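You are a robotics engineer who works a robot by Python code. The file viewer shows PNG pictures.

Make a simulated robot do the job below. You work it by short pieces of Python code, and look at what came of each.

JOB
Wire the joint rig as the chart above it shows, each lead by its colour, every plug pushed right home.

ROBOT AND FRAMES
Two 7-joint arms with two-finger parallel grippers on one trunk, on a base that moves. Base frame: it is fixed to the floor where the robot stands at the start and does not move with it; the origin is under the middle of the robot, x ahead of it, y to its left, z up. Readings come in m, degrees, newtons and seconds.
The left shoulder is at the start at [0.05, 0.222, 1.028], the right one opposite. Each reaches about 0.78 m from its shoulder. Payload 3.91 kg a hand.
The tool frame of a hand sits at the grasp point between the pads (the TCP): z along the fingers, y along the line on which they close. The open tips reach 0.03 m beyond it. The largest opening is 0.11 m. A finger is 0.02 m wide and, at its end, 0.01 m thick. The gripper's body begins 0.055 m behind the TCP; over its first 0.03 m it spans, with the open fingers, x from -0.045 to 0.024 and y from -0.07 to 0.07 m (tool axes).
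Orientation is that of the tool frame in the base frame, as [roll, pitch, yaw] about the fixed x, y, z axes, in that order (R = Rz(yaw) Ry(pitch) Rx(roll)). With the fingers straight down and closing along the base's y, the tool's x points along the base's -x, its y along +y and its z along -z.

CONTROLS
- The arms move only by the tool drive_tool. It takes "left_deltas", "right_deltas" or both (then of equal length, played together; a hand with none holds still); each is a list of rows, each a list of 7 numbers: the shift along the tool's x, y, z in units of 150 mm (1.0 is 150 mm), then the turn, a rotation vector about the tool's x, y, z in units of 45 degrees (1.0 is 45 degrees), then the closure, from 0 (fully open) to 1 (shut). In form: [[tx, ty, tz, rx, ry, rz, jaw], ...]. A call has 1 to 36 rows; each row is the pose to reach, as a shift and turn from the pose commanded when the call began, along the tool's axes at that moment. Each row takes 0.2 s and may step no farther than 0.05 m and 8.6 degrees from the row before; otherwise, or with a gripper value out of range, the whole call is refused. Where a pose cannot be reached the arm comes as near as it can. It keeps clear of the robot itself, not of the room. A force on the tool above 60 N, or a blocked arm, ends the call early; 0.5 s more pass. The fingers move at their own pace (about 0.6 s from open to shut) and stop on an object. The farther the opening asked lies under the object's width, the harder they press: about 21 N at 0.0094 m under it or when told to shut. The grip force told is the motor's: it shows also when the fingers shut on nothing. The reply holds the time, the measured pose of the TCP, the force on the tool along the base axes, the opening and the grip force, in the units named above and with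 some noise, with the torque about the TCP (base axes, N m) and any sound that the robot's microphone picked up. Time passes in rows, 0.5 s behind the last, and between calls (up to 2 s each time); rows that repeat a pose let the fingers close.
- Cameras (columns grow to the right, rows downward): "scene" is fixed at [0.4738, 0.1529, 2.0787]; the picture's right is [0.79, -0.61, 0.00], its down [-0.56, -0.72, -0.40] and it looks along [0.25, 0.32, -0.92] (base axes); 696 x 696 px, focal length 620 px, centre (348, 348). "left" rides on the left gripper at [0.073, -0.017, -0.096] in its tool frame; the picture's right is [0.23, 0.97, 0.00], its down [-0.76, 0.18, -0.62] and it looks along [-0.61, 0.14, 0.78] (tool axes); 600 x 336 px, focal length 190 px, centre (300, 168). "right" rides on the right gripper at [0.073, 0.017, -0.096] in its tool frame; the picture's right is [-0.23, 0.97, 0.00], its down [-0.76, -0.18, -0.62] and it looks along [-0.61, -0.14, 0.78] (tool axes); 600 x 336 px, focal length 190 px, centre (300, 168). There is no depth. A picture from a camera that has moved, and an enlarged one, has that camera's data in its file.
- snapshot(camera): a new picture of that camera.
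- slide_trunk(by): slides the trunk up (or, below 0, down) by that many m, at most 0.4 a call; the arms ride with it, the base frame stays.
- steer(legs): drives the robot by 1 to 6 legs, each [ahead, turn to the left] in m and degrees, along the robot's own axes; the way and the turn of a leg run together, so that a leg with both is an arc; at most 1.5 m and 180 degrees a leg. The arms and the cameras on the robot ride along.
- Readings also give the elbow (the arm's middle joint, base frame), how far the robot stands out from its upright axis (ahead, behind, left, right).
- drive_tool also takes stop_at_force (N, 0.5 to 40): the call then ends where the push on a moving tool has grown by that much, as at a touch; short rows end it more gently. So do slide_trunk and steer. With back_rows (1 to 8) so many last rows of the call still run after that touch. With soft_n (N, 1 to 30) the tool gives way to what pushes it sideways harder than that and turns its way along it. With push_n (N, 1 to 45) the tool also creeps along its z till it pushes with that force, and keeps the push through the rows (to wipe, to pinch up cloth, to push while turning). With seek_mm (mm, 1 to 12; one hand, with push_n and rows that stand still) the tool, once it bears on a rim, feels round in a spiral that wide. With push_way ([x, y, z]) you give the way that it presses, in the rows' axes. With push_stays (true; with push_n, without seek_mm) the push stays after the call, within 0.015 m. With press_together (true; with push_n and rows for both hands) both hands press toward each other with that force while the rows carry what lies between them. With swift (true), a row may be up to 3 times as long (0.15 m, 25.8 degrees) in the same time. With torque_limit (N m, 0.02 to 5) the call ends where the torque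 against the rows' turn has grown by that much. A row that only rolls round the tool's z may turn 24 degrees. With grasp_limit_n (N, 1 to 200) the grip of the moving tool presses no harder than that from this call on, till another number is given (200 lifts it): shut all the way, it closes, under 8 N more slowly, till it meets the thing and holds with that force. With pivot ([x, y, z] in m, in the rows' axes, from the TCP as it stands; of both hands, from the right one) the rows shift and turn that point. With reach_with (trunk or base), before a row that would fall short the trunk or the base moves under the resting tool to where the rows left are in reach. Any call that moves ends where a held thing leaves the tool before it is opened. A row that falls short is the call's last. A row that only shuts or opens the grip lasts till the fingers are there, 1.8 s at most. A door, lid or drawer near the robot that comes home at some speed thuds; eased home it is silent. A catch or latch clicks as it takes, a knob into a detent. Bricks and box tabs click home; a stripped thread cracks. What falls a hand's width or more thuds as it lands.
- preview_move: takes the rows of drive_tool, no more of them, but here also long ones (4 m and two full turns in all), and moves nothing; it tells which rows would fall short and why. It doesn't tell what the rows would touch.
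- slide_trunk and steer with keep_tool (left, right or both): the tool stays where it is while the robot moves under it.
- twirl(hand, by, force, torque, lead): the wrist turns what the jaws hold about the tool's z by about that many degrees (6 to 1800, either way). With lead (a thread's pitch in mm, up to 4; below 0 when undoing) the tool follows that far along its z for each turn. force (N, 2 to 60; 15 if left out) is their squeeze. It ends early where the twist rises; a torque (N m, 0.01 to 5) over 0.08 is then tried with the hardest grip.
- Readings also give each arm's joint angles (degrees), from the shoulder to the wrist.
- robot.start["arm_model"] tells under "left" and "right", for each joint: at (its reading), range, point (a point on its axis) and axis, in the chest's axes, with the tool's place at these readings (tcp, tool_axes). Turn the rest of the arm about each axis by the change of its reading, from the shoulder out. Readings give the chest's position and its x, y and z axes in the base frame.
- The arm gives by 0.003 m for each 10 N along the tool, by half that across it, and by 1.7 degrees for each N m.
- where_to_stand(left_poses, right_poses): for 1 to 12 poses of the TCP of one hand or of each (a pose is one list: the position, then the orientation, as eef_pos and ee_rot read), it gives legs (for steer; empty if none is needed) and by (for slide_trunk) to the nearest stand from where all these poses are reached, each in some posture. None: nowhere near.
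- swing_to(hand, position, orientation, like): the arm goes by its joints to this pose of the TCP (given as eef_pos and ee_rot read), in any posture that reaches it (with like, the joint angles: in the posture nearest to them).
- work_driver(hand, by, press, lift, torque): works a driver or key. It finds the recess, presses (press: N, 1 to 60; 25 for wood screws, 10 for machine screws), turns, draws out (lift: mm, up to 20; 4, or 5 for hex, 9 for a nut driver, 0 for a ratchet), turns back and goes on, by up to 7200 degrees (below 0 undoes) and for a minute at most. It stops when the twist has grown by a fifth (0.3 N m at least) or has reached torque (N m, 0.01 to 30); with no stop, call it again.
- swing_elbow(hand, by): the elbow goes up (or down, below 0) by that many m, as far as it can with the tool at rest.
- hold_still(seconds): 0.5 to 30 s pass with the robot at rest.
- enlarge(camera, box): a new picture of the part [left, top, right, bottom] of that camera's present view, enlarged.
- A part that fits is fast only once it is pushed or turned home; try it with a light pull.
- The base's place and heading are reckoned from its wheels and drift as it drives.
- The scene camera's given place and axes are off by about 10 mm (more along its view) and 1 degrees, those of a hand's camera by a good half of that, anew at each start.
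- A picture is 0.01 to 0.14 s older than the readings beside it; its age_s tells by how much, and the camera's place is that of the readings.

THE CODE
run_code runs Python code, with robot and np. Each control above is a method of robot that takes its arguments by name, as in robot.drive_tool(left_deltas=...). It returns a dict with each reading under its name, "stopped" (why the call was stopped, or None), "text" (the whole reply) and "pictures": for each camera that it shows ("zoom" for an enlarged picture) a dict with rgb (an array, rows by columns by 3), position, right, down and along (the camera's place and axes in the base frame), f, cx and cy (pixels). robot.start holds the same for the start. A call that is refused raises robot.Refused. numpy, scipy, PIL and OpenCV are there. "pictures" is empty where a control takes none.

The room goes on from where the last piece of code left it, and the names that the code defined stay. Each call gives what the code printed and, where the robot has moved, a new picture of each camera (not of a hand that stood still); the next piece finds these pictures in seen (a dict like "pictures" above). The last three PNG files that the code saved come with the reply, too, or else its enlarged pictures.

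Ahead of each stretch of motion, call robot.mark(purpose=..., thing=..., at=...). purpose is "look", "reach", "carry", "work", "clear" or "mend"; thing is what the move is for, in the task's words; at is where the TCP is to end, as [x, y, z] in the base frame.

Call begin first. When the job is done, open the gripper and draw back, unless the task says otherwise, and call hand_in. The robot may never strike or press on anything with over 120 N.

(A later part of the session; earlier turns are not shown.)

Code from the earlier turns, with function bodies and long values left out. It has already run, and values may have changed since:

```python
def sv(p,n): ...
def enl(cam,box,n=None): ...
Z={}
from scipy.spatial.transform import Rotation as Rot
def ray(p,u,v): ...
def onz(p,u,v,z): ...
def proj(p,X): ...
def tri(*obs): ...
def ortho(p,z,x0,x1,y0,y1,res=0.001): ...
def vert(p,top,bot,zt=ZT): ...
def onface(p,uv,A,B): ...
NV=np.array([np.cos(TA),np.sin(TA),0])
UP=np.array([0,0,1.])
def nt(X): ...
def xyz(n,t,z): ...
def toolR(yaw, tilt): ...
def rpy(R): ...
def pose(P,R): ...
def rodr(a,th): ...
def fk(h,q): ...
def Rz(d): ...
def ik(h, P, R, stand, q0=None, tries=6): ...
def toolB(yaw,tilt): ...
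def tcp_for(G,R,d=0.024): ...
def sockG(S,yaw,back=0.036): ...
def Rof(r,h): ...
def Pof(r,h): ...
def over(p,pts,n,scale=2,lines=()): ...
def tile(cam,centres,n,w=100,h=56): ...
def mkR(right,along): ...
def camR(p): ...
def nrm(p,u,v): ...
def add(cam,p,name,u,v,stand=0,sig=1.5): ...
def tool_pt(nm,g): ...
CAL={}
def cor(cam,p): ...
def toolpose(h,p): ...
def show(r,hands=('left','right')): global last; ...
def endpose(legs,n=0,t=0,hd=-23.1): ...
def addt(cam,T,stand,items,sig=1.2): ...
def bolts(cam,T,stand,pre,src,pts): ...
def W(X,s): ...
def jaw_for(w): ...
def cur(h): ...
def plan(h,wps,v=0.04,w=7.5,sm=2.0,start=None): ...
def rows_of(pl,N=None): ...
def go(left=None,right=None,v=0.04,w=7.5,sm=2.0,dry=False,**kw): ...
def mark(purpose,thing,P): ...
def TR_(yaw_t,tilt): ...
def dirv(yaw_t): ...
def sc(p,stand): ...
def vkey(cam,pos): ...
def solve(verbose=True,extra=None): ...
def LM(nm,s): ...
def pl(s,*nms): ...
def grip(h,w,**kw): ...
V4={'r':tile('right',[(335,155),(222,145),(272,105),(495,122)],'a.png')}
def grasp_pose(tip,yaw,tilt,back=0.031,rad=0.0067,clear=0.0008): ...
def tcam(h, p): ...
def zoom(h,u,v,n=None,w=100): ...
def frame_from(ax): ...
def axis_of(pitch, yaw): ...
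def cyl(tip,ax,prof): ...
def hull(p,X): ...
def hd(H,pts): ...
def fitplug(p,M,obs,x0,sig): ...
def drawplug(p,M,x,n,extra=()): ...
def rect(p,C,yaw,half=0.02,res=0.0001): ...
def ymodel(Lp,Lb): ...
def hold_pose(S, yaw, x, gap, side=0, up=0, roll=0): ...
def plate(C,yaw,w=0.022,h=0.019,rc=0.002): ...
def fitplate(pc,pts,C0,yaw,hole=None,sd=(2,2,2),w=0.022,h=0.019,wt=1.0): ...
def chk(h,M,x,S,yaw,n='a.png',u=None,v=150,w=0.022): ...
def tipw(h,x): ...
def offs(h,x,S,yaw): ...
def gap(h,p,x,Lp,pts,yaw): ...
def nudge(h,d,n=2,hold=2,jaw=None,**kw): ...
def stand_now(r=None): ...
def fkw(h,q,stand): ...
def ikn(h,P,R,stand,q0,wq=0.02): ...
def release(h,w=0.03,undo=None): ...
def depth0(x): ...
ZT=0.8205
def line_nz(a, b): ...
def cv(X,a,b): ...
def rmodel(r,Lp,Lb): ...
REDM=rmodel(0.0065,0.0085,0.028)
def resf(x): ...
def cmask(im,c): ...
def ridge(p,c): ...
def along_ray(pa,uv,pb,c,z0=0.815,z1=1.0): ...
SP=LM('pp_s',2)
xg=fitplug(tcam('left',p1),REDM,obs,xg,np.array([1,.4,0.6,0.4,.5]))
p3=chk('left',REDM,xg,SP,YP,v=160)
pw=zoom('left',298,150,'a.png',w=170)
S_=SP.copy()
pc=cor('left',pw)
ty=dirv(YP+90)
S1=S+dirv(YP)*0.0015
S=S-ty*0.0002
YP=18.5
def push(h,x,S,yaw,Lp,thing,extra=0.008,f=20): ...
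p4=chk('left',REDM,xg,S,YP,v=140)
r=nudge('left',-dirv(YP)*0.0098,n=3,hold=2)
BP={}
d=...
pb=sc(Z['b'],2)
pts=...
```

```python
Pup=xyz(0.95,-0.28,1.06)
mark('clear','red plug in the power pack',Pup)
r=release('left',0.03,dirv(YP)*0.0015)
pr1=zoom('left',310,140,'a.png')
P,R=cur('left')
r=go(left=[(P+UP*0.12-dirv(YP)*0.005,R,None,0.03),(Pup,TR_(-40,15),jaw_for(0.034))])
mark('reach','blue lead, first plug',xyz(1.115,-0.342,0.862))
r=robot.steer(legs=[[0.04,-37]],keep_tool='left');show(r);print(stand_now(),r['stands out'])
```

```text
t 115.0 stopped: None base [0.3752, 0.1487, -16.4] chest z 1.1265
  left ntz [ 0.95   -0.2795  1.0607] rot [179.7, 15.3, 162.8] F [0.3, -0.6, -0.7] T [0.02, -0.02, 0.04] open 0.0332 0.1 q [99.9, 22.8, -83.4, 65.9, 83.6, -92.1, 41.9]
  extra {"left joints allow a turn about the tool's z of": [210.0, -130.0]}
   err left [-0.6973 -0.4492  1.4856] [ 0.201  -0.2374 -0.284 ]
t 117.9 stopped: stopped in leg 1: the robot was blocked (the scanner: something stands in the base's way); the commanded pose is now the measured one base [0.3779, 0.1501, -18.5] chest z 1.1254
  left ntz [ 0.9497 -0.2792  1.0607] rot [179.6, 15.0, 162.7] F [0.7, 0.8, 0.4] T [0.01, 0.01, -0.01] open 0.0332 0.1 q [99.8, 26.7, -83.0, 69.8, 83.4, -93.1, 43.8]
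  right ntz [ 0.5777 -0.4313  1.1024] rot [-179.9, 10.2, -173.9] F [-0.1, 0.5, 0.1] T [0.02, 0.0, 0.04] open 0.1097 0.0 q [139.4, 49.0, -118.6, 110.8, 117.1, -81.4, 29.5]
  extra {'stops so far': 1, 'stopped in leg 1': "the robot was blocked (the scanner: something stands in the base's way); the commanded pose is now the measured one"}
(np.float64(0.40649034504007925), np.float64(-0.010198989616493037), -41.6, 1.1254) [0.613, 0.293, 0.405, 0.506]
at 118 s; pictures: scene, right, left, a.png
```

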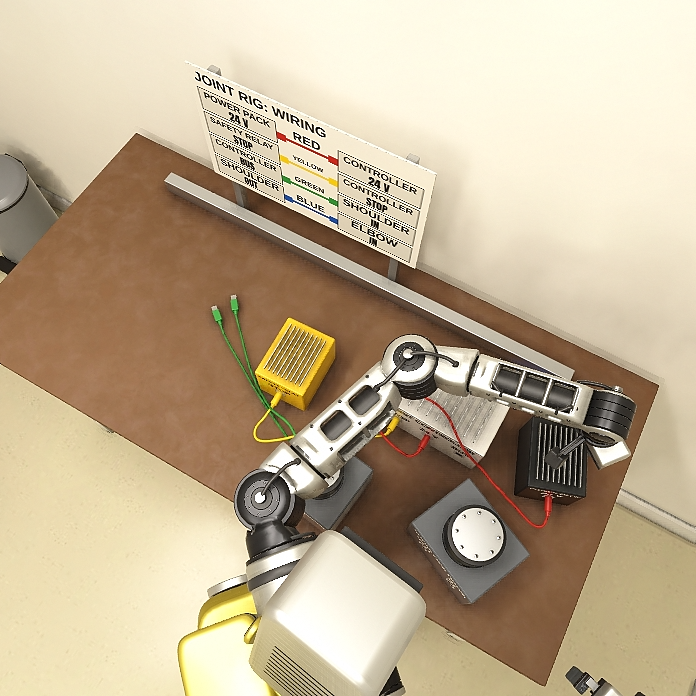

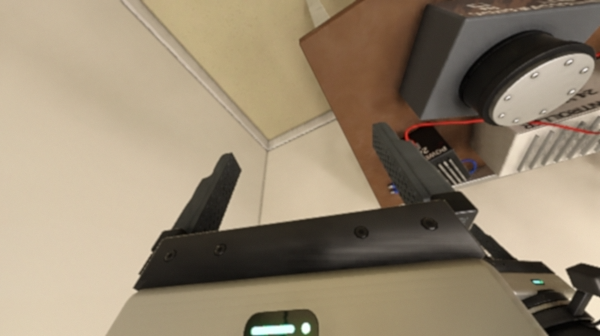

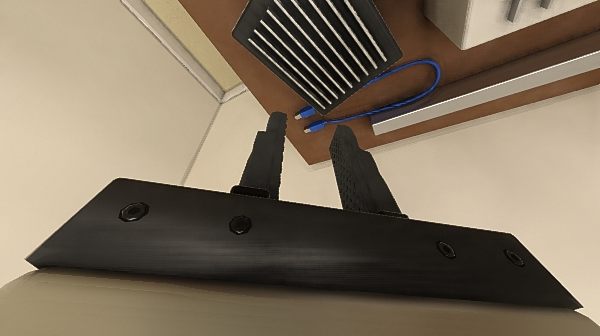

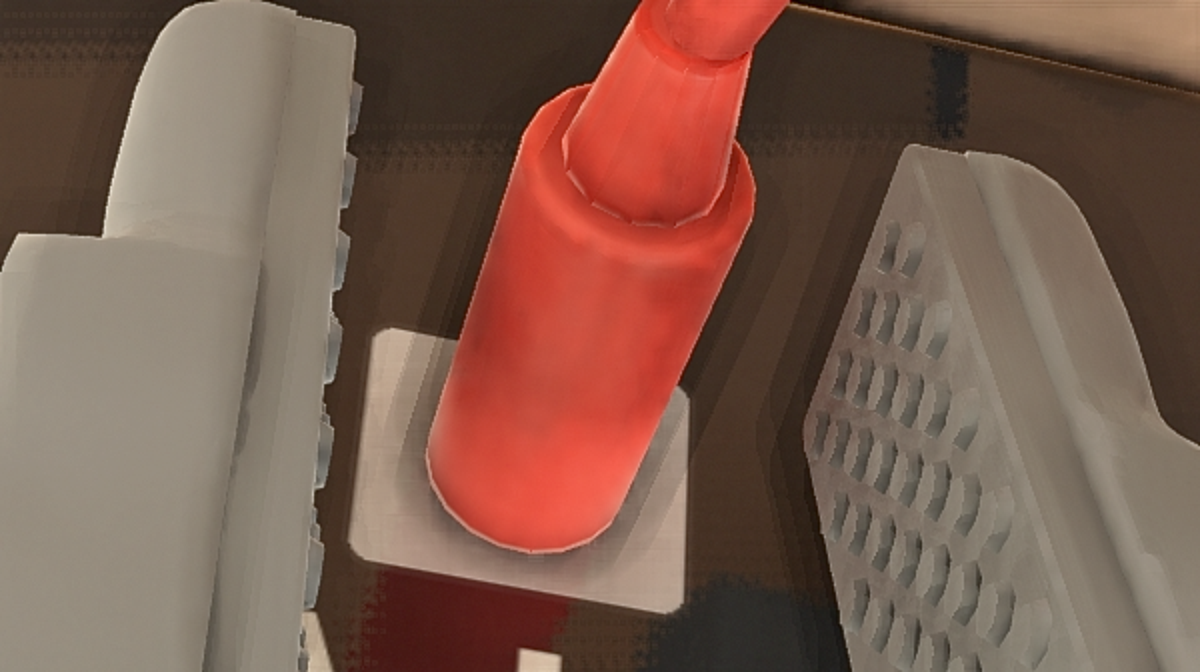

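```python
def ask(**kw):
    r_=robot.where_to_stand(**kw);s=stand_now()
    print(r_['legs'],r_['by'],None if r_['legs'] is None else endpose(r_['legs'],*s[:3]))
for tilt in (10,20):
    Rb=TR_(-88.5,tilt)
    ps_=[pose(G-Rb[:,2]*0.026,Rb) for G in (xyz(1.115,-0.348,0.83),xyz(1.135,-0.348,0.83))]
    ask(left_poses=ps_);ask(right_poses=ps_)
    ask(left_poses=ps_[:1]);ask(right_poses=ps_[:1])
enl('scene',[150,470,450,696],'a.png');
```

```text
[[0.0, -29.1], [0.7722, 0.0], [0.0, 29.1]] 0.0 [  0.6617  -0.739  -41.6   ]
[[0.0, -45.0], [0.1061, 0.0], [0.0, 135.0]] -0.2 [ 0.4128 -0.1161 48.4   ]
[[0.0, -29.1], [0.7722, 0.0], [0.0, 29.1]] 0.0 [  0.6617  -0.739  -41.6   ]
[[0.0, -45.0], [0.1061, 0.0], [0.0, 135.0]] -0.2 [ 0.4128 -0.1161 48.4   ]
[[0.0, -29.1], [0.7722, 0.0], [0.0, 29.1]] 0.0 [  0.6617  -0.739  -41.6   ]
[[0.0, -45.0], [0.1061, 0.0], [0.0, 135.0]] -0.2 [ 0.4128 -0.1161 48.4   ]
[[0.0, -29.1], [0.7722, 0.0], [0.0, 29.1]] 0.0 [  0.6617  -0.739  -41.6   ]
[[0.0, -45.0], [0.1061, 0.0], [0.0, 135.0]] -0.2 [ 0.4128 -0.1161 48.4   ]
at 118 s; pictures: scene, a.png
```

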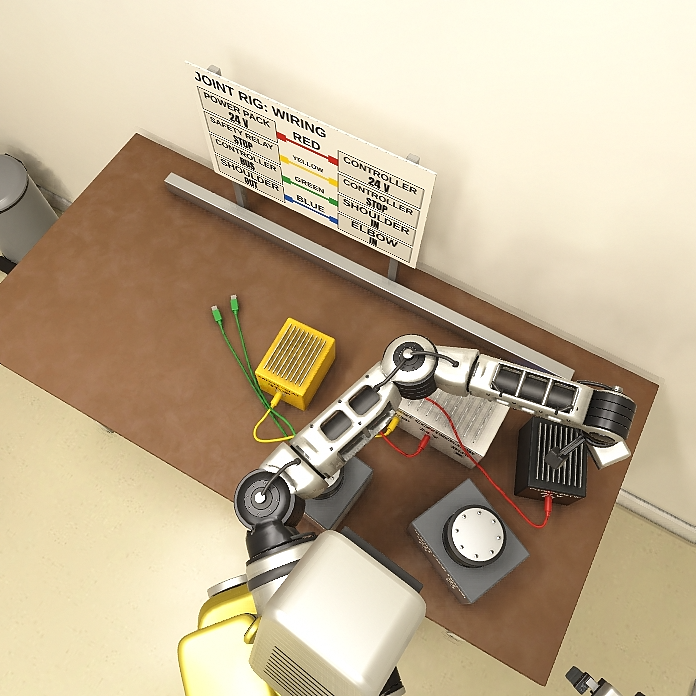

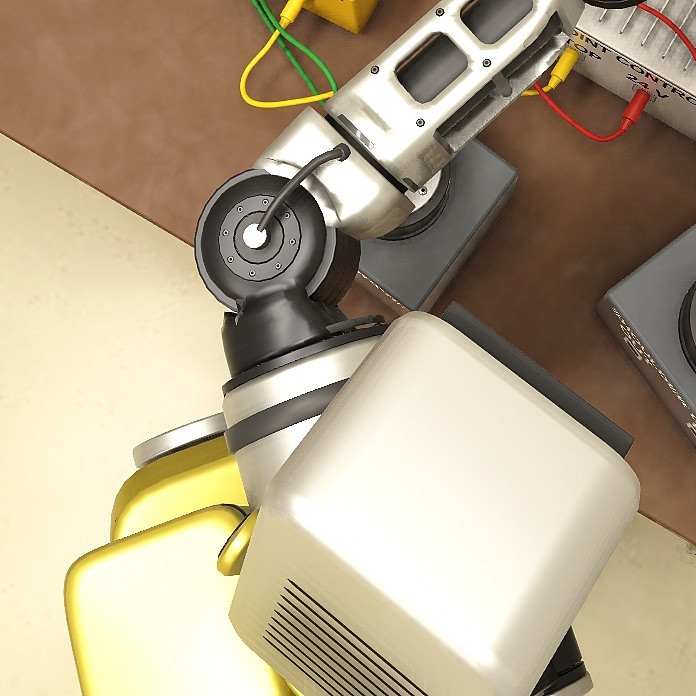

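```python
Lz=zoom('left',425,75,'a.png',w=140);pc=cor('left',Lz)
pts=ridge(Lz,'blue');X=np.array([nt(onz(pc,*uv,0.823)) for uv in pts]);i=np.argsort(-X[:,1])[:25];print('apex',X[i].mean(0),X[i].std(0))
Rl=TR_(180,-8);Gl=xyz(X[i].mean(0)[0],X[i].mean(0)[1]-0.001,0.8235);Pl=Gl-Rl[:,2]*0.0285
print(nt(Pl),[nt(Pl+Rl@np.array(c))[2] for c in ([0.01,0,0.03],[-0.01,0,0.03])])
wps=[(xyz(1.04,-0.18,1.04),TR_(-120,5),jaw_for(0.026)),(Pl+UP*0.12,Rl,None),(Pl+UP*0.045,Rl,None,0.025)]
go(left=wps,dry=True)
print(ikn('left',Pl,Rl,stand_now(),[75,70,-85,50,110,-75,-130]))
```

```text
apex [ 1.1079 -0.1339  0.823 ] [0.0022 0.0001 0.    ]
[ 1.1039 -0.1349  0.8517] [np.float64(0.8234063289064883), np.float64(0.820622866887287)]
24 every row is in reach
(array([  83.6704,   35.3279,  -97.1505,   44.7084,   87.6073,  -73.7594, -127.5655]), np.float64(0.005444797567015669))
at 118 s; pictures: scene, a.png
```

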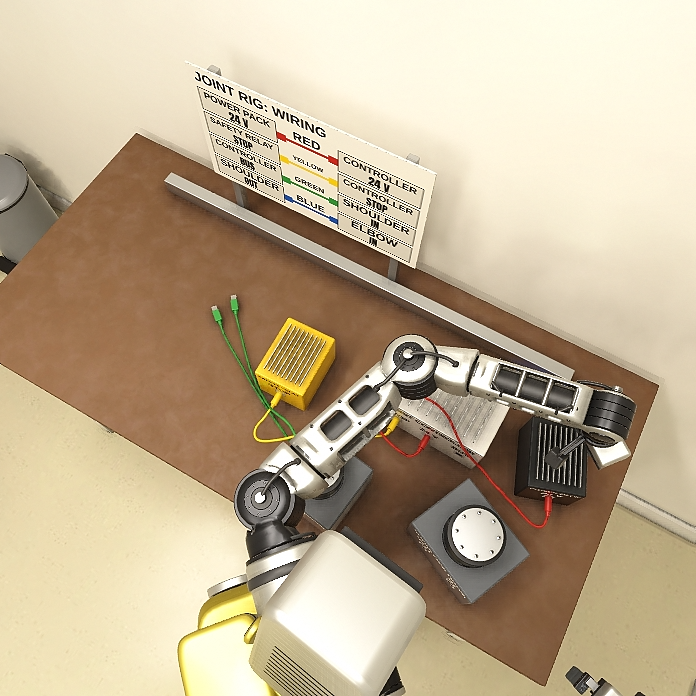

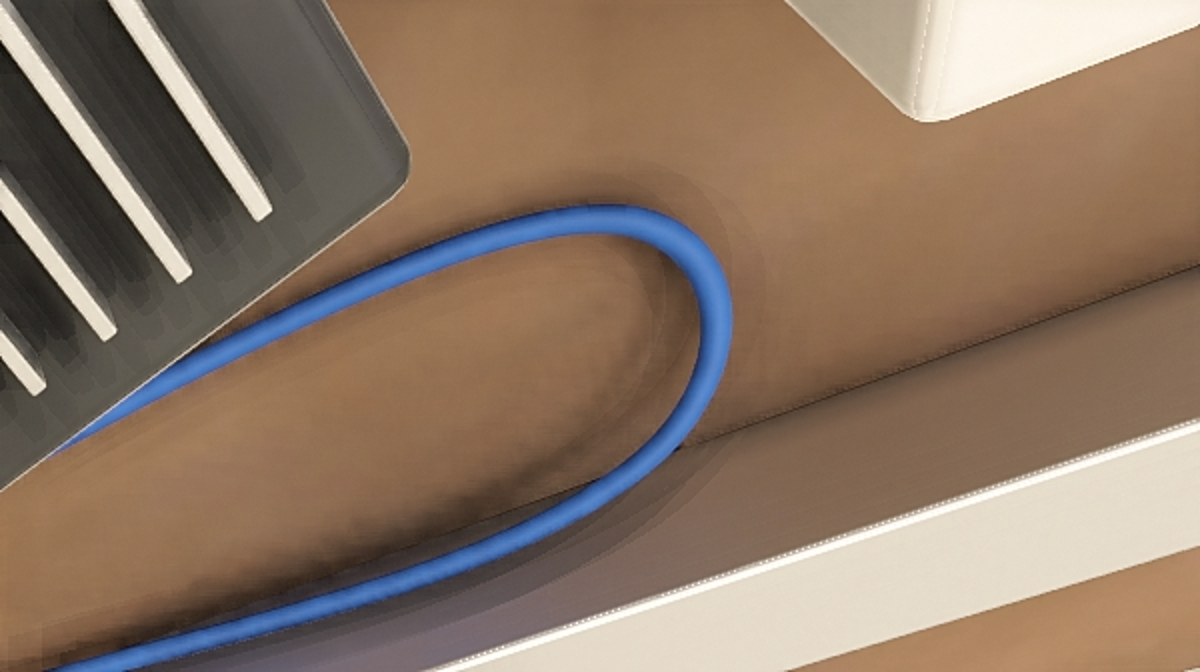

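```python
Gl=xyz(1.095,-0.140,0.834);Rl=TR_(180,-6);Pl=Gl-Rl[:,2]*0.022
wps=[(xyz(1.04,-0.18,1.04),TR_(-120,5),jaw_for(0.03)),(Pl+UP*0.12,Rl,None),(Pl+UP*0.05,Rl,None,0.025)]
mark('reach','blue lead, by its loop',Pl)
r=go(left=wps)
Lz2=zoom('left',305,100,'a.png',w=200)
for uv in [(700,260),(717,315),(700,390),(640,220)]:
    X,d=along_ray(pc,(uv[0]/2,uv[1]/2),cor('left',Lz2),'blue',0.815,0.88);print(uv,nt(X),round(d,1))
```

```text
t 123.2 stopped: None base [0.3779, 0.1501, -18.5] chest z 1.1286
  left ntz [ 1.0927 -0.1427  0.9038] rot [180.0, -6.0, 23.1] F [0.5, 0.5, 0.6] T [0.02, 0.02, -0.01] open 0.0303 0.0 q [84.3, 36.7, -85.1, 48.3, 80.9, -84.5, -126.6]
  extra {"left joints allow a turn about the tool's z of": [40.0, -300.0], 'stops so far': 1}
   err left [ 1.4522 -1.6149 -0.3918] [ 0.0151  0.0586 -0.0975]
(700, 260) [ 1.0878 -0.1392  0.829 ] 4.4
(717, 315) [ 1.0941 -0.1391  0.837 ] 0.1
(700, 390) [ 1.0896 -0.1494  0.8605] 0.1
(640, 220) [ 1.0799 -0.1463  0.8225] 0.2
at 123 s; pictures: scene, left, a.png
```

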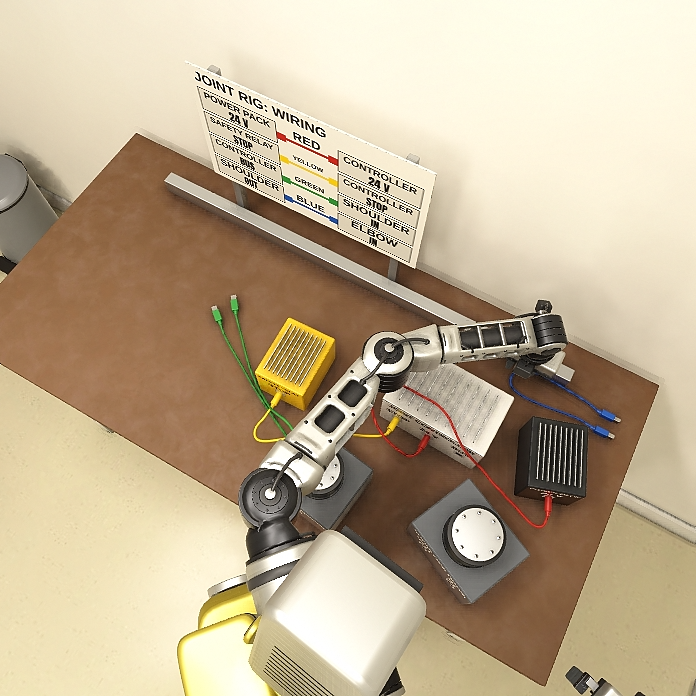

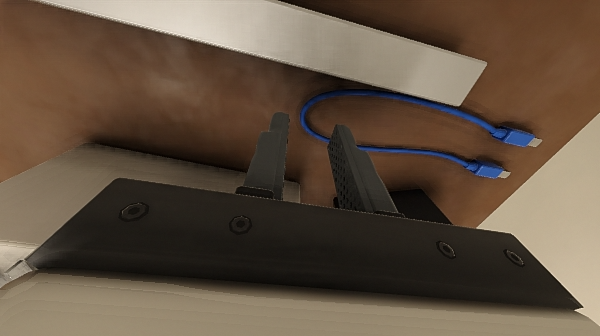

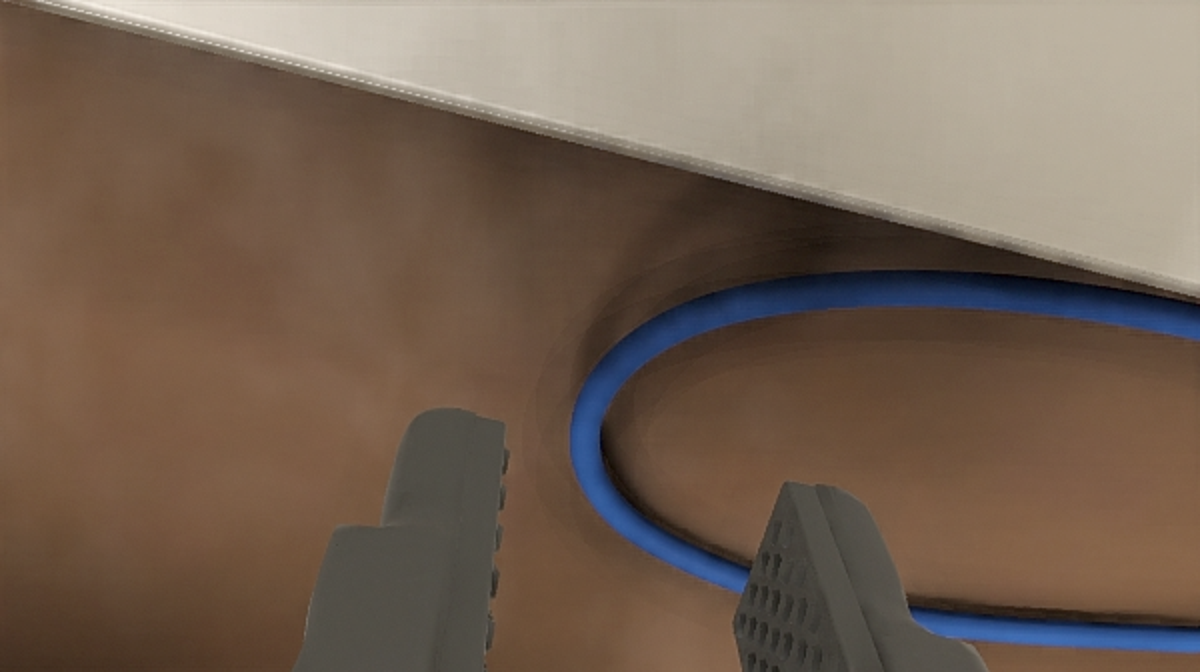

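```python
Pl=xyz(1.095,-0.141,0.8315)-Rl[:,2]*0.022
r=go(left=[(Pl,Rl,None,0.018)],sm=1.5)
r=grip('left',0.002)
zoom('left',310,130,'a.png',w=200)
P,R=cur('left')
def lean(R,deg,yaw_t=0): return Rot.from_rotvec(-dirv(yaw_t+90)*np.radians(deg)).as_matrix()@R
wps=[(P+UP*0.11-NV*0.005,None,None,0.025),(xyz(1.075,-0.17,1.10),lean(Rl,18),None,0.03),(xyz(1.06,-0.16,1.23),lean(Rl,38),None,0.03)]
go(left=wps,dry=True)
```

```text
t 124.7 stopped: None base [0.3779, 0.1501, -18.5] chest z 1.1259
  left ntz [ 1.0924 -0.1396  0.8539] rot [180.0, -6.0, 23.1] F [0.5, -0.2, 0.7] T [-0.01, 0.01, 0.01] open 0.0303 0.0 q [80.2, 35.7, -88.2, 46.4, 82.2, -78.1, -126.8]
  extra {"left joints allow a turn about the tool's z of": [40.0, -300.0], 'stops so far': 1}
   err left [-1.2223 -0.2771  0.3991] [-0.0739 -0.0222 -0.008 ]
t 125.2 stopped: None base [0.3779, 0.1501, -18.5] chest z 1.1259
  left ntz [ 1.0924 -0.1397  0.8538] rot [179.9, -6.0, 23.1] F [-0.3, 0.5, -1.1] T [0.02, 0.01, 0.02] open 0.0037 20.6 q [80.2, 35.7, -88.2, 46.4, 82.2, -78.1, -126.8]
  extra {'left_mean force': [-0.02, -0.22, -0.16], 'right_mean force': [0.08, -0.17, -0.52], "left joints allow a turn about the tool's z of": [40.0, -300.0], 'stops so far': 1}
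16 every row is in reach
at 125 s; pictures: scene, left, a.png
```

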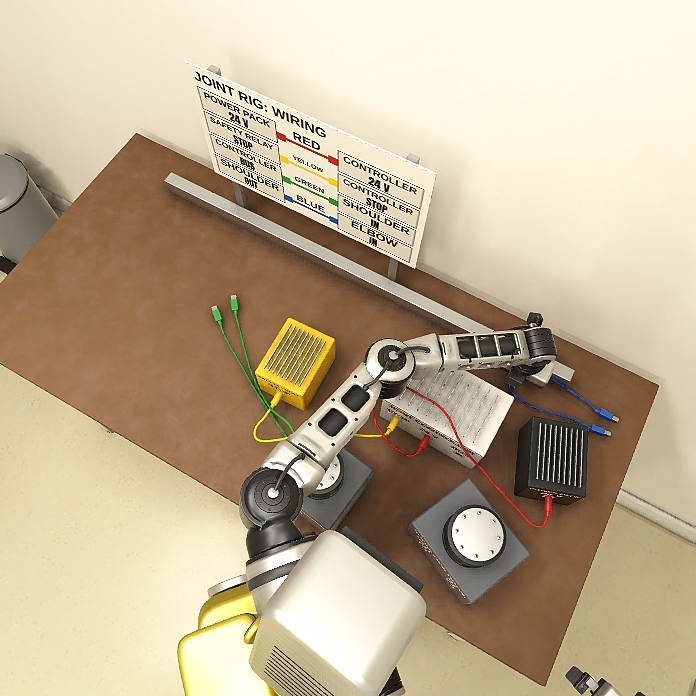

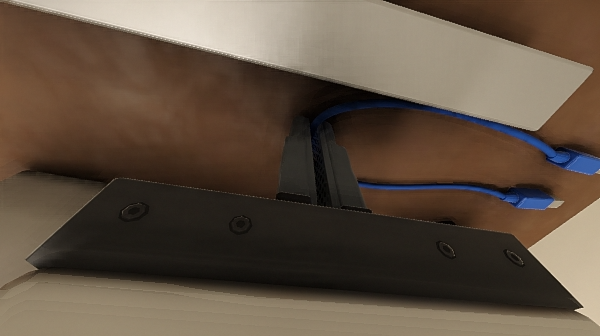

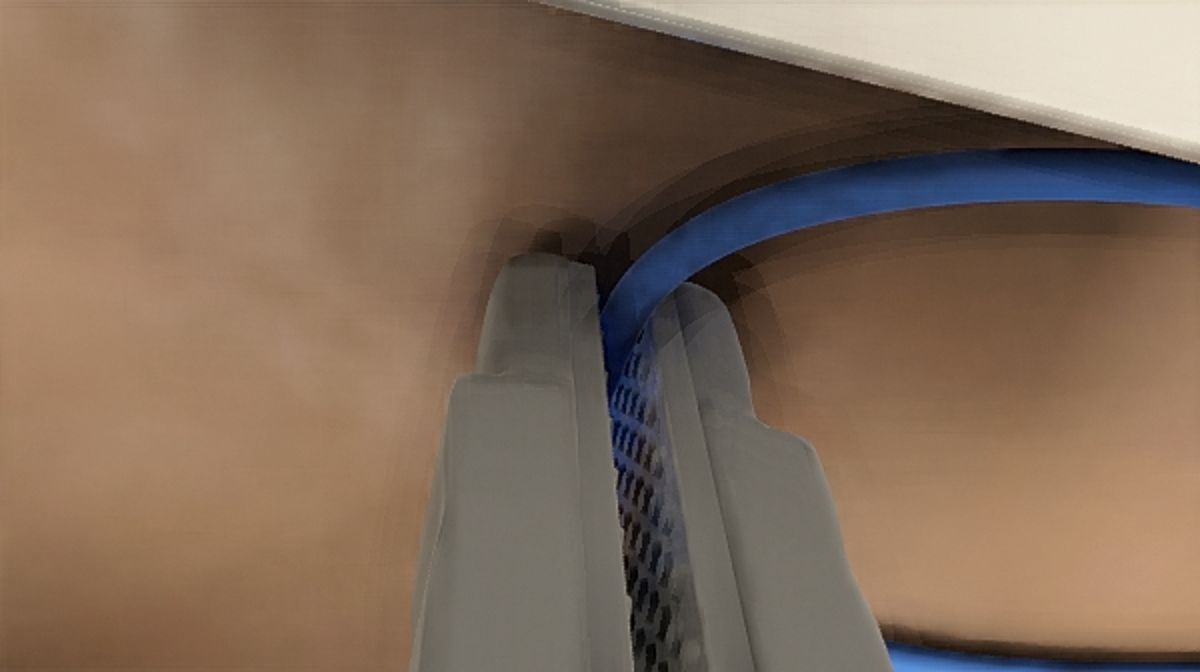

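```python
mark('carry','blue lead to the free front of the bench',xyz(0.66,0.36,0.86))
r=go(left=wps)
Sz=enl('scene',[480,280,680,480],'b.png')
```

```text
t 128.9 stopped: None base [0.3779, 0.1501, -18.5] chest z 1.126
  left ntz [ 1.0582 -0.1591  1.2302] rot [-179.8, -44.3, 22.8] F [0.5, 0.0, 0.1] T [0.04, -0.02, 0.02] open 0.0036 21.0 q [119.1, 36.5, -90.5, 71.5, 63.5, -99.8, -113.3]
  extra {"left joints allow a turn about the tool's z of": [60.0, -300.0], 'stops so far': 1}
   err left [-0.9851  0.2658  1.2014] [ 0.3381 -0.3782 -0.1437]
at 129 s; pictures: scene, left, b.png
```

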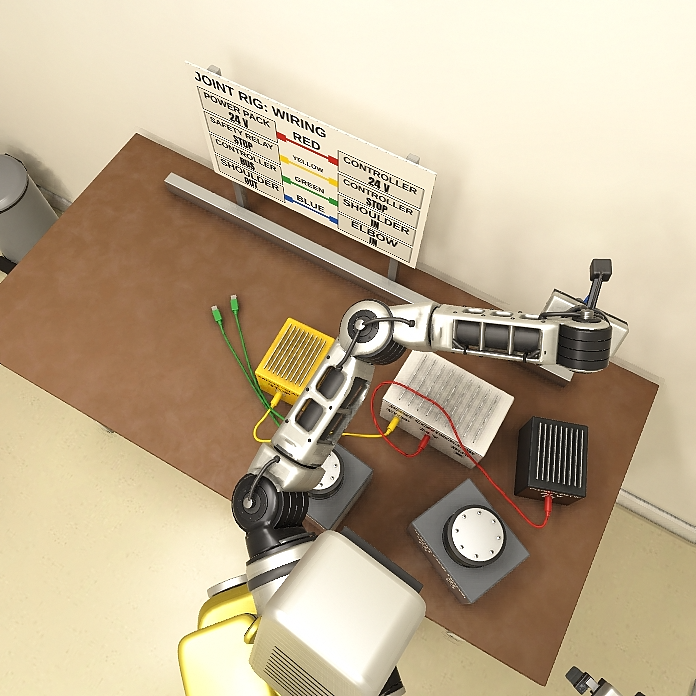

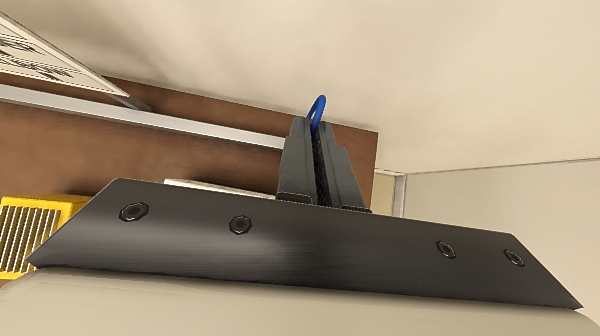

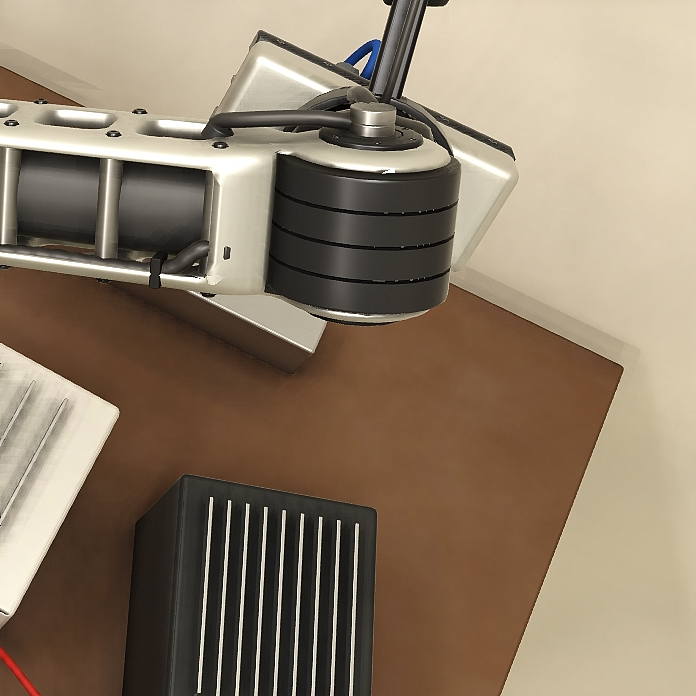

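```python
def gp(n,t,z,yaw,tilt): R_=TR_(yaw,tilt);return xyz(n,t,z)-R_[:,2]*0.026,R_
T2=dict(shOUT=('left',gp(0.648,-0.109,0.87,-25,17)),shIN=('left',gp(0.614,-0.181,0.87,-25,17)),bus=('left',gp(0.846,-0.11,0.87,-2.7,12)),elIN=('left',gp(0.62,0.03,0.87,0,17)),
 g1=('left',gp(0.95,0.46,0.827,55,17)),bl=('left',gp(0.63,0.27,0.827,85,15)),bl2=('left',gp(0.68,0.44,0.827,85,15)),motR=('right',gp(0.695,0.102,0.935,0,0)),motL=('left',gp(0.728,0.028,0.935,0,0)))
for stn in [(0.292,0.034,0,1.125),(0.29,0.04,-10,1.125),(0.30,0.045,-18,1.125)]:
    print(stn)
    for k,(h,(P_,R_)) in T2.items():
        q,e=ikn(h,P_,R_,stn,[88,20,-92,90,75,-78,70] if h=='left' else [120,0,-120,85,125,-65,70]);print('  ',k,np.round(q),round(e,1))
```

```text
(0.292, 0.034, 0, 1.125)
   shOUT [ 86.  -7. -96.  96.  69. -81.  80.] 0.0
   shIN [ 86. -22. -96.  83.  70. -82.  82.] 0.0
   bus [ 84. -23. -90.  31.  76. -78.  52.] 10.5
   elIN [ 85.  14. -96. 123.  66. -92. 110.] 0.0
   g1 [ 81.  19. -88.   8.  77. -68.  47.] 10.1
   bl [ 78.  53. -96. 126.  69. -96. 160.] 0.0
   bl2 [ 81.  74. -97. 110.  69. -84. 124.] 0.0
   motR [ 120.   -4. -120.   85.  126.  -65.   74.] 0.0
   motL [ 92.  13. -88.  88.  92. -93.  76.] 0.0
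(0.29, 0.04, -10, 1.125)
   shOUT [ 87.   3. -96. 103.  68. -83.  87.] 0.0
   shIN [ 86. -12. -96.  89.  69. -84.  89.] 0.0
   bus [ 86.  -8. -92.  45.  77. -80.  62.] 0.0
   elIN [ 85.  22. -96. 129.  66. -95. 117.] 0.0
   g1 [ 80.  45. -92.  38.  77. -71.  62.] 0.0
   bl [ 77.  67. -98. 134.  69. -94. 165.] 0.0
   bl2 [ 81.  90. -99. 118.  69. -82. 126.] 0.0
   motR [ 117.  -15. -116.   75.  126.  -69.   66.] 0.0
   motL [ 93.  26. -88.  98.  93. -92.  82.] 0.0
(0.3, 0.045, -18, 1.125)
   shOUT [ 86.  10. -96. 110.  67. -86.  94.] 0.0
   shIN [ 86.  -5. -96.  96.  69. -87.  96.] 0.0
   bus [ 86.   7. -93.  63.  77. -82.  73.] 0.0
   elIN [ 84.  28. -96. 136.  66. -98. 126.] 0.0
   g1 [ 80.  64. -94.  57.  77. -70.  71.] 0.0
   bl [  76.   78. -100.  142.   67.  -93.  169.] 0.0
   bl2 [  80.  105. -102.  124.   67.  -80.  126.] 0.0
   motR [ 116.  -22. -113.   69.  126.  -71.   62.] 0.0
   motL [ 93.  36. -89. 108.  93. -92.  89.] 0.0
at 129 s; pictures: none, as the robot has not moved
```

```python
r=robot.steer(legs=[[-0.13,31.6]]);show(r);print(stand_now())
```

```text
t 133.2 stopped: None base [0.247, 0.1539, 13.1] chest z 1.1257
  left ntz [0.9236 0.2593 1.2285] rot [-179.6, -44.2, 54.7] F [1.3, -1.0, -0.3] T [0.05, 0.02, 0.0] open 0.0036 21.4 q [119.0, 36.1, -90.5, 70.9, 63.3, -100.1, -113.1]
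  right ntz [ 0.6576 -0.2238  1.1016] rot [-179.8, 10.1, -142.3] F [-0.5, -0.9, -0.2] T [0.04, -0.02, 0.0] open 0.1097 0.0 q [139.3, 48.9, -118.5, 110.6, 117.1, -81.5, 29.5]
  extra {'stops so far': 1}
(np.float64(0.2875765920837573), np.float64(0.044653260636735755), -10.000000000000002, 1.1257)
at 133 s; pictures: scene, right, left
```

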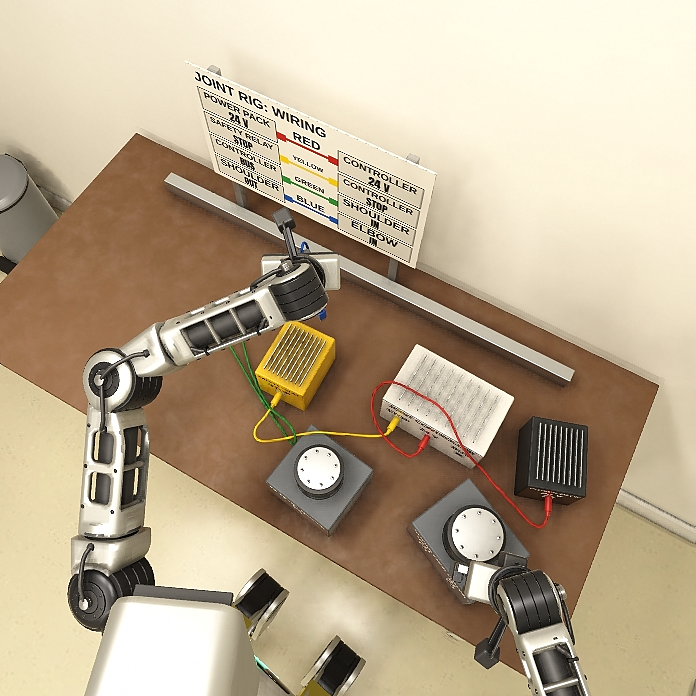

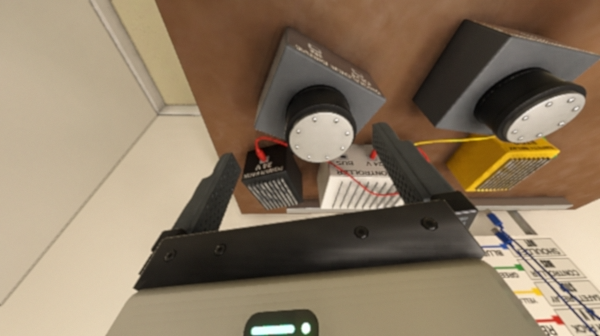

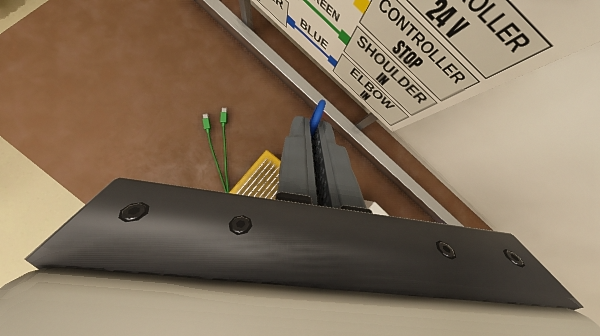

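```python
H1=enl('right',[460,190,600,290],'a.png')
H2=enl('scene',[285,275,345,335],'b.png')
V6=tile('right',[(322,137),(345,160),(545,115),(330,65)],'c.png')
print([np.round(proj(cor('right',V6[0]),LM('sb%d'%i,2))) for i in range(8)],proj(cor('right',V6[1]),LM('c_bus',2)))
```

```text
[array([328., 303.]), array([219., 299.]), array([148., 240.]), array([155., 148.]), array([255.,  79.]), array([383.,  83.]), array([451., 161.]), array([421., 250.])] [285.7487 154.2935]
at 136 s; pictures: a.png, b.png, c.png
```

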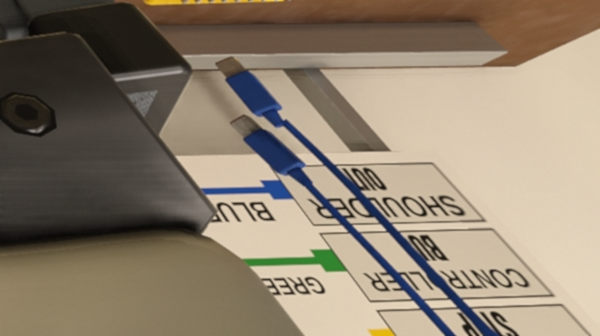

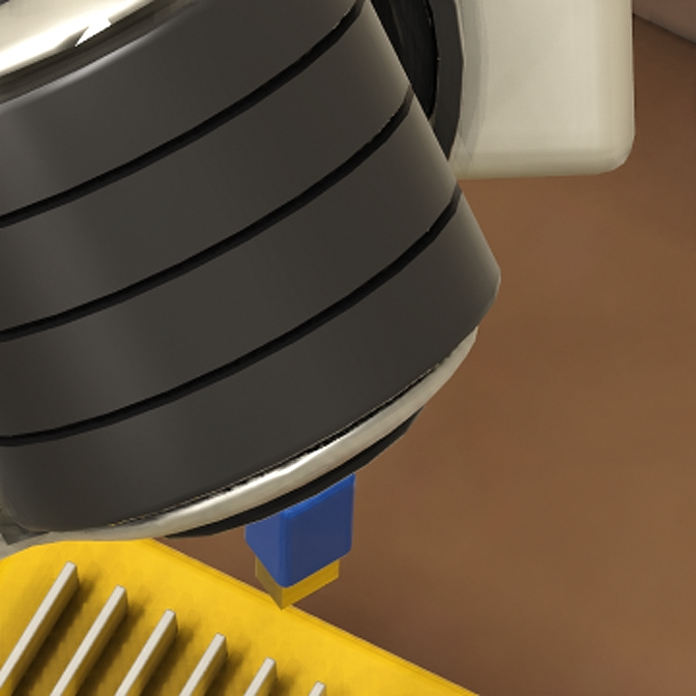

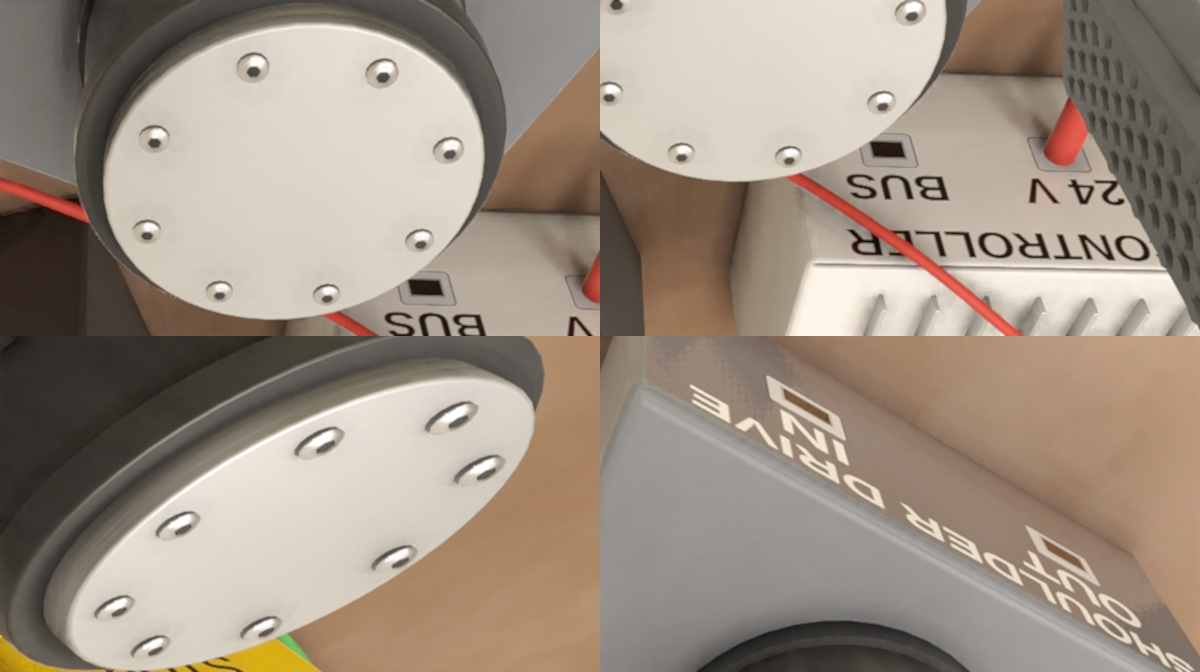

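```python
for k,uv in {0:(327,297),1:(219,294),2:(146,235),3:(154,141),4:(254,72),5:(382,77),6:(449,153),7:(420,244)}.items(): add('right',V6[0],'sb%d'%k,*uv,3,2)
add('right',V6[1],'c_bus',288,149,3,1.5);add('right',V6[3],'sh_in',206,408-336,3,2.5);add('right',V6[3],'sh_out',462,555-336,3,2.5)
CAL['S'][3]=CAL['S'][2].copy();solve();pl(3,'c_bus','sh_in','sh_out','el_in')
E0=np.mean([LM('eb%d'%i,3) for i in range(8)],0);E1=onz(sc(V4['s'],3),341,278,0.983);print(nt(E0),nt(E1))
pc=cor('right',V6[2]);print(nt(np.mean([onz(pc,u,v-336,0.9825) for u,v in [(457,421),(485,472),(399,560),(266,630),(154,649),(118,610),(183,528),(326,446)]],0)))
P,R=cur('left')
def yawed(R,deg): return Rz(deg)@R
RLl=lean(TR_(180,-6),18)
RR=TR_(-8,0);PRm=E1.copy();PRm[2]=1.04
wl=[(xyz(0.82,0.42,1.22),lean(TR_(180,-6),30),None),(xyz(0.70,0.56,1.13),RLl,None)]
go(left=wl,right=[(xyz(0.66,-0.05,1.08),TR_(0,0),0),(PRm,RR,0)],v=0.03,dry=True)
for q0 in ([110,60,-90,90,70,-90,-140],): print(ikn('left',wl[1][0],RLl,stand_now(),q0),ikn('left',xyz(0.65,0.33,0.86),TR_(180,-6),stand_now(),q0))
```

```text
left [-6.2327  4.204  12.9384] [-0.1982 -0.2659  0.7639] sd [0.2 0.7 1. ] [0.1  0.07 0.05]
right [-0.7197 -4.561  -8.8828] [ 0.1516 -0.103  -0.1674] sd [0.2 0.7 1.1] [0.09 0.07 0.06]
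scene [-2.2194 -0.9868  7.5401] [-0.3837  0.9321 -0.2755] sd [3.1 2.8 1.9] [0.13 0.15 0.18]
g [ 0.0097  0.0295  0.0233 -0.064   0.0461  0.0253  0.0557] tool rms 0.47 world rms 0.36 {1: array([ 0.0033, -0.0019, -0.0001, -0.0001,  0.0001, -0.0063]), 2: array([ 0.0047,  0.0005,  0.0002, -0.    , -0.0001, -0.0047]), 3: array([ 0.0022, -0.0003, -0.0001,  0.    ,  0.0001,  0.0007])} view rms [0.2142 0.2053 0.1704 0.3754 0.4457 0.4061]
c_bus [ 0.8732 -0.1086  0.8689] [1.5 1.1 1.2]
sh_in [ 0.6485 -0.1961  0.8694] [1.7 0.9 1.3]
sh_out [ 0.6823 -0.1237  0.8694] [1.5 0.9 1.3]
el_in [0.6974 0.0296 0.8703] [1.3 0.9 1.6]
[0.7674 0.0295 0.9829] [0.6938 0.1035 0.983 ]
[0.6946 0.1033 0.9825]
16 left hand would fall short: row 14, 15, 16 (row 14: joint 7 at its end (1 is at the shoulder); short by 0.008 m and 1.0 degrees; another posture of the arm reaches the last pose; with reach_with the robot looks for a place from which the rows are in reach)
(array([  93.6728,  100.6341,  -57.689 ,   96.689 ,   89.9348, -101.9371, -172.    ]), np.float64(18.51999607208416)) (array([  90.8714,   89.2816, -108.8326,  131.6513,   72.7864,  -73.1803, -124.8981]), np.float64(0.007524131889910842))
at 139 s; pictures: scene
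```

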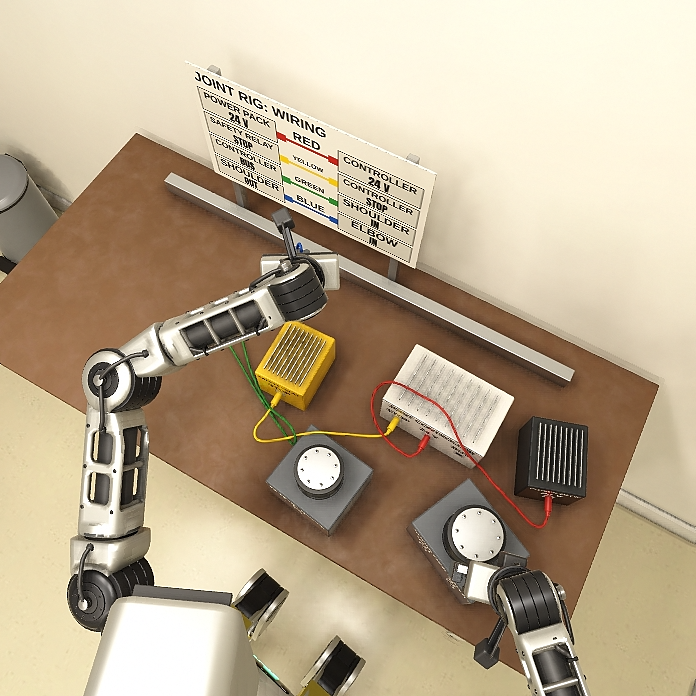

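```python
wl=[(xyz(0.83,0.39,1.22),TR_(228,-35),None),(xyz(0.68,0.39,1.14),TR_(240,-25),None)]
wr=[(xyz(0.66,-0.05,1.08),TR_(0,0),0),(PRm,RR,0)]
go(left=wl,right=wr,v=0.022,sm=4,dry=True)
mark('reach','elbow drive (right hand), blue lead to the front left (left hand)',PRm)
r=go(left=wl,right=wr,v=0.022,sm=4)
pm=zoom('right',300,120,'a.png',w=200)
```

```text
20 every row is in reach
t 145.9 stopped: None base [0.2467, 0.1539, 13.1] chest z 1.1253
  left ntz [0.6795 0.3902 1.1407] rot [-179.7, -24.7, 82.9] F [0.4, -0.3, -0.1] T [0.01, 0.06, 0.03] open 0.0036 20.8 q [167.0, 73.6, -135.3, 119.5, 95.2, -115.3, -76.8]
  right ntz [0.6934 0.105  1.0399] rot [-179.9, 0.1, -164.9] F [0.1, 0.1, -0.2] T [0.0, 0.01, 0.01] open 0.1097 0.0 q [125.0, -13.3, -112.0, 71.4, 133.0, -76.9, 70.6]
  extra {"left joints allow a turn about the tool's z of": [90.0, -240.0], "right joints allow a turn about the tool's z of": [90.0, -250.0], 'stops so far': 1}
   err left [0.2431 1.9099 1.0891] [-0.0768  0.3533  0.0398]
   err right [-1.1242  0.094   0.0523] [-0.2551 -0.0479 -0.0292]
at 146 s; pictures: scene, right, left, a.png
```

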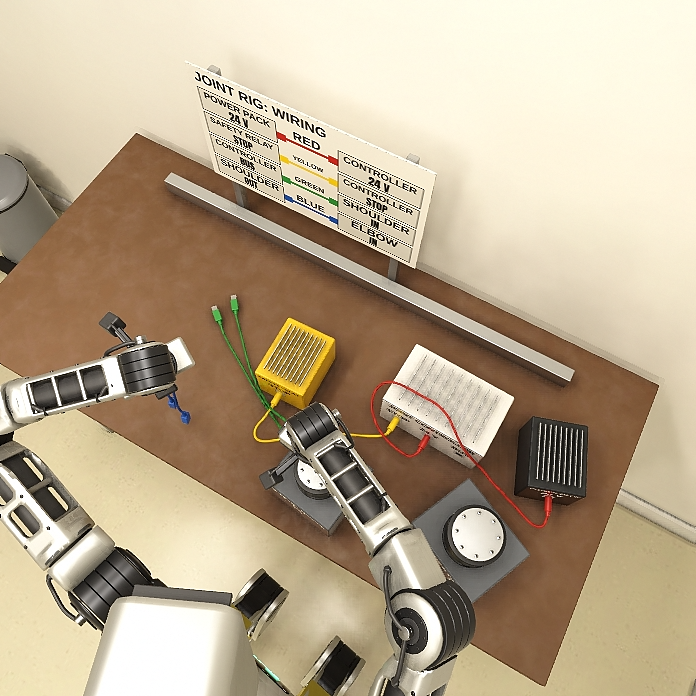

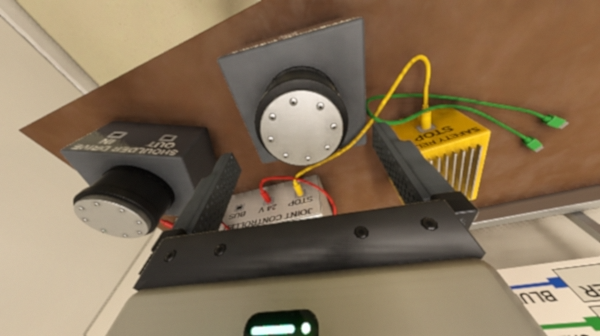

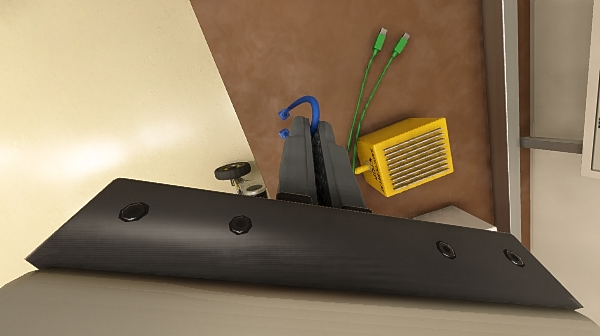

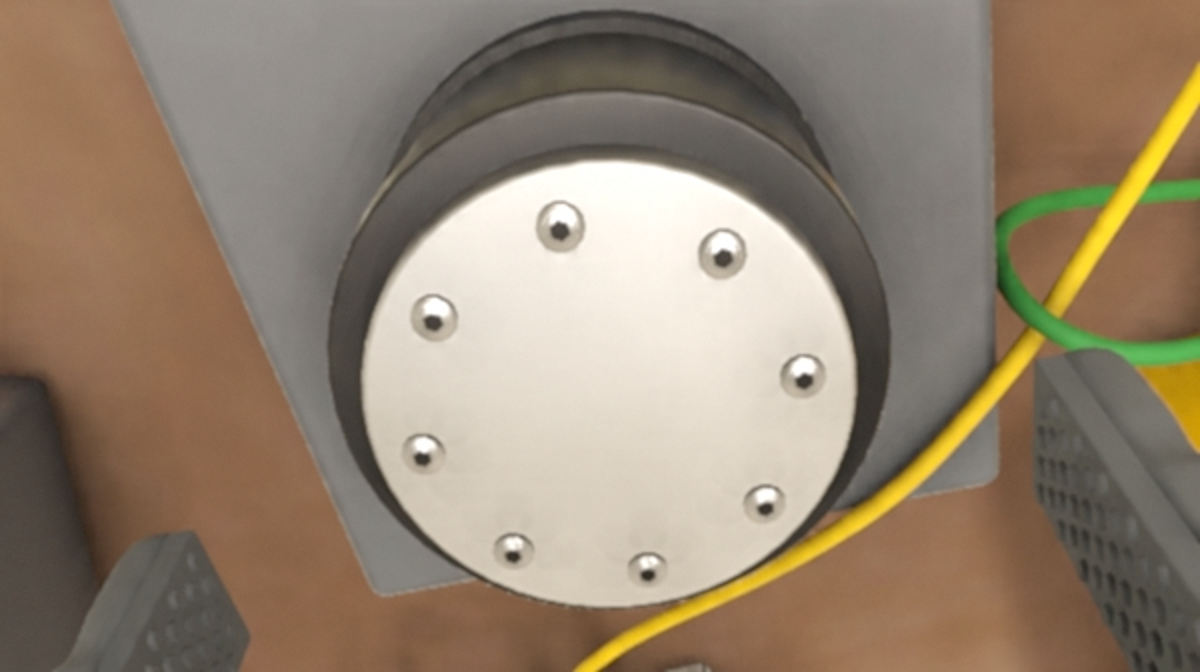

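```python
pc=cor('right',pm);Ec=np.mean([onz(pc,u/2,v/2,0.9825) for u,v in [(560,230),(723,257),(803,380),(765,506),(647,573),(512,554),(422,458),(433,322)]],0);print(nt(Ec))
Pm=Ec.copy();Pm[2]=0.957
r=go(right=[(Pm,RR,0)],v=0.03)
r=grip('right',0.07)
P,R=cur('right')
Tm=E0+xyz(-0.038,0.0,0);Tm[2]=P[2]+0.0055
mark('carry','elbow drive, back to its place',Tm)
r=go(right=[(P+UP*0.0055,R,None,0.004),(Tm+xyz(0.002,-0.004,0),TR_(0,0),None,0.011)],sm=1.2)
Se=enl('scene',[290,410,430,550],'a.png')
```

```text
[0.6938 0.103  0.9825]
t 149.6 stopped: None base [0.2467, 0.1539, 13.1] chest z 1.1274
  right ntz [0.6959 0.1041 0.9571] rot [179.7, 0.2, -164.8] F [0.3, -0.1, 0.5] T [-0.01, -0.01, 0.0] open 0.1097 0.0 q [115.4, -13.9, -115.5, 75.4, 124.2, -68.5, 74.9]
  extra {"right joints allow a turn about the tool's z of": [90.0, -250.0], 'stops so far': 1}
   err right [ 1.5413 -0.7709  0.4102] [ 0.3307 -0.072   0.1799]
t 150.2 stopped: None base [0.2467, 0.1538, 13.1] chest z 1.1274
  right ntz [0.6957 0.1036 0.957 ] rot [179.8, 0.1, -164.8] F [-0.2, -1.1, -0.4] T [-0.03, -0.04, 0.01] open 0.0896 21.1 q [115.4, -13.9, -115.6, 75.3, 124.2, -68.6, 74.9]
  extra {'left_mean force': [0.19, -0.11, -0.21], 'right_mean force': [0.01, -0.63, -0.3], "right joints allow a turn about the tool's z of": [90.0, -250.0], 'stops so far': 1}
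t 152.9 stopped: None base [0.2467, 0.1539, 13.1] chest z 1.1263
  right ntz [0.7292 0.0313 0.9569] rot [-180.0, -0.8, -157.0] F [-9.4, 7.1, -10.8] T [-0.17, 0.15, -0.15] open 0.0896 21.3 q [114.1, -3.5, -117.7, 77.7, 122.5, -69.9, 59.1]
  extra {"right joints allow a turn about the tool's z of": [130.0, -230.0], 'stops so far': 1}
   err right [-4.0667  5.5681 -5.7302] [-0.4046  0.8554 -0.0659]
at 153 s; pictures: scene, right, a.png
```

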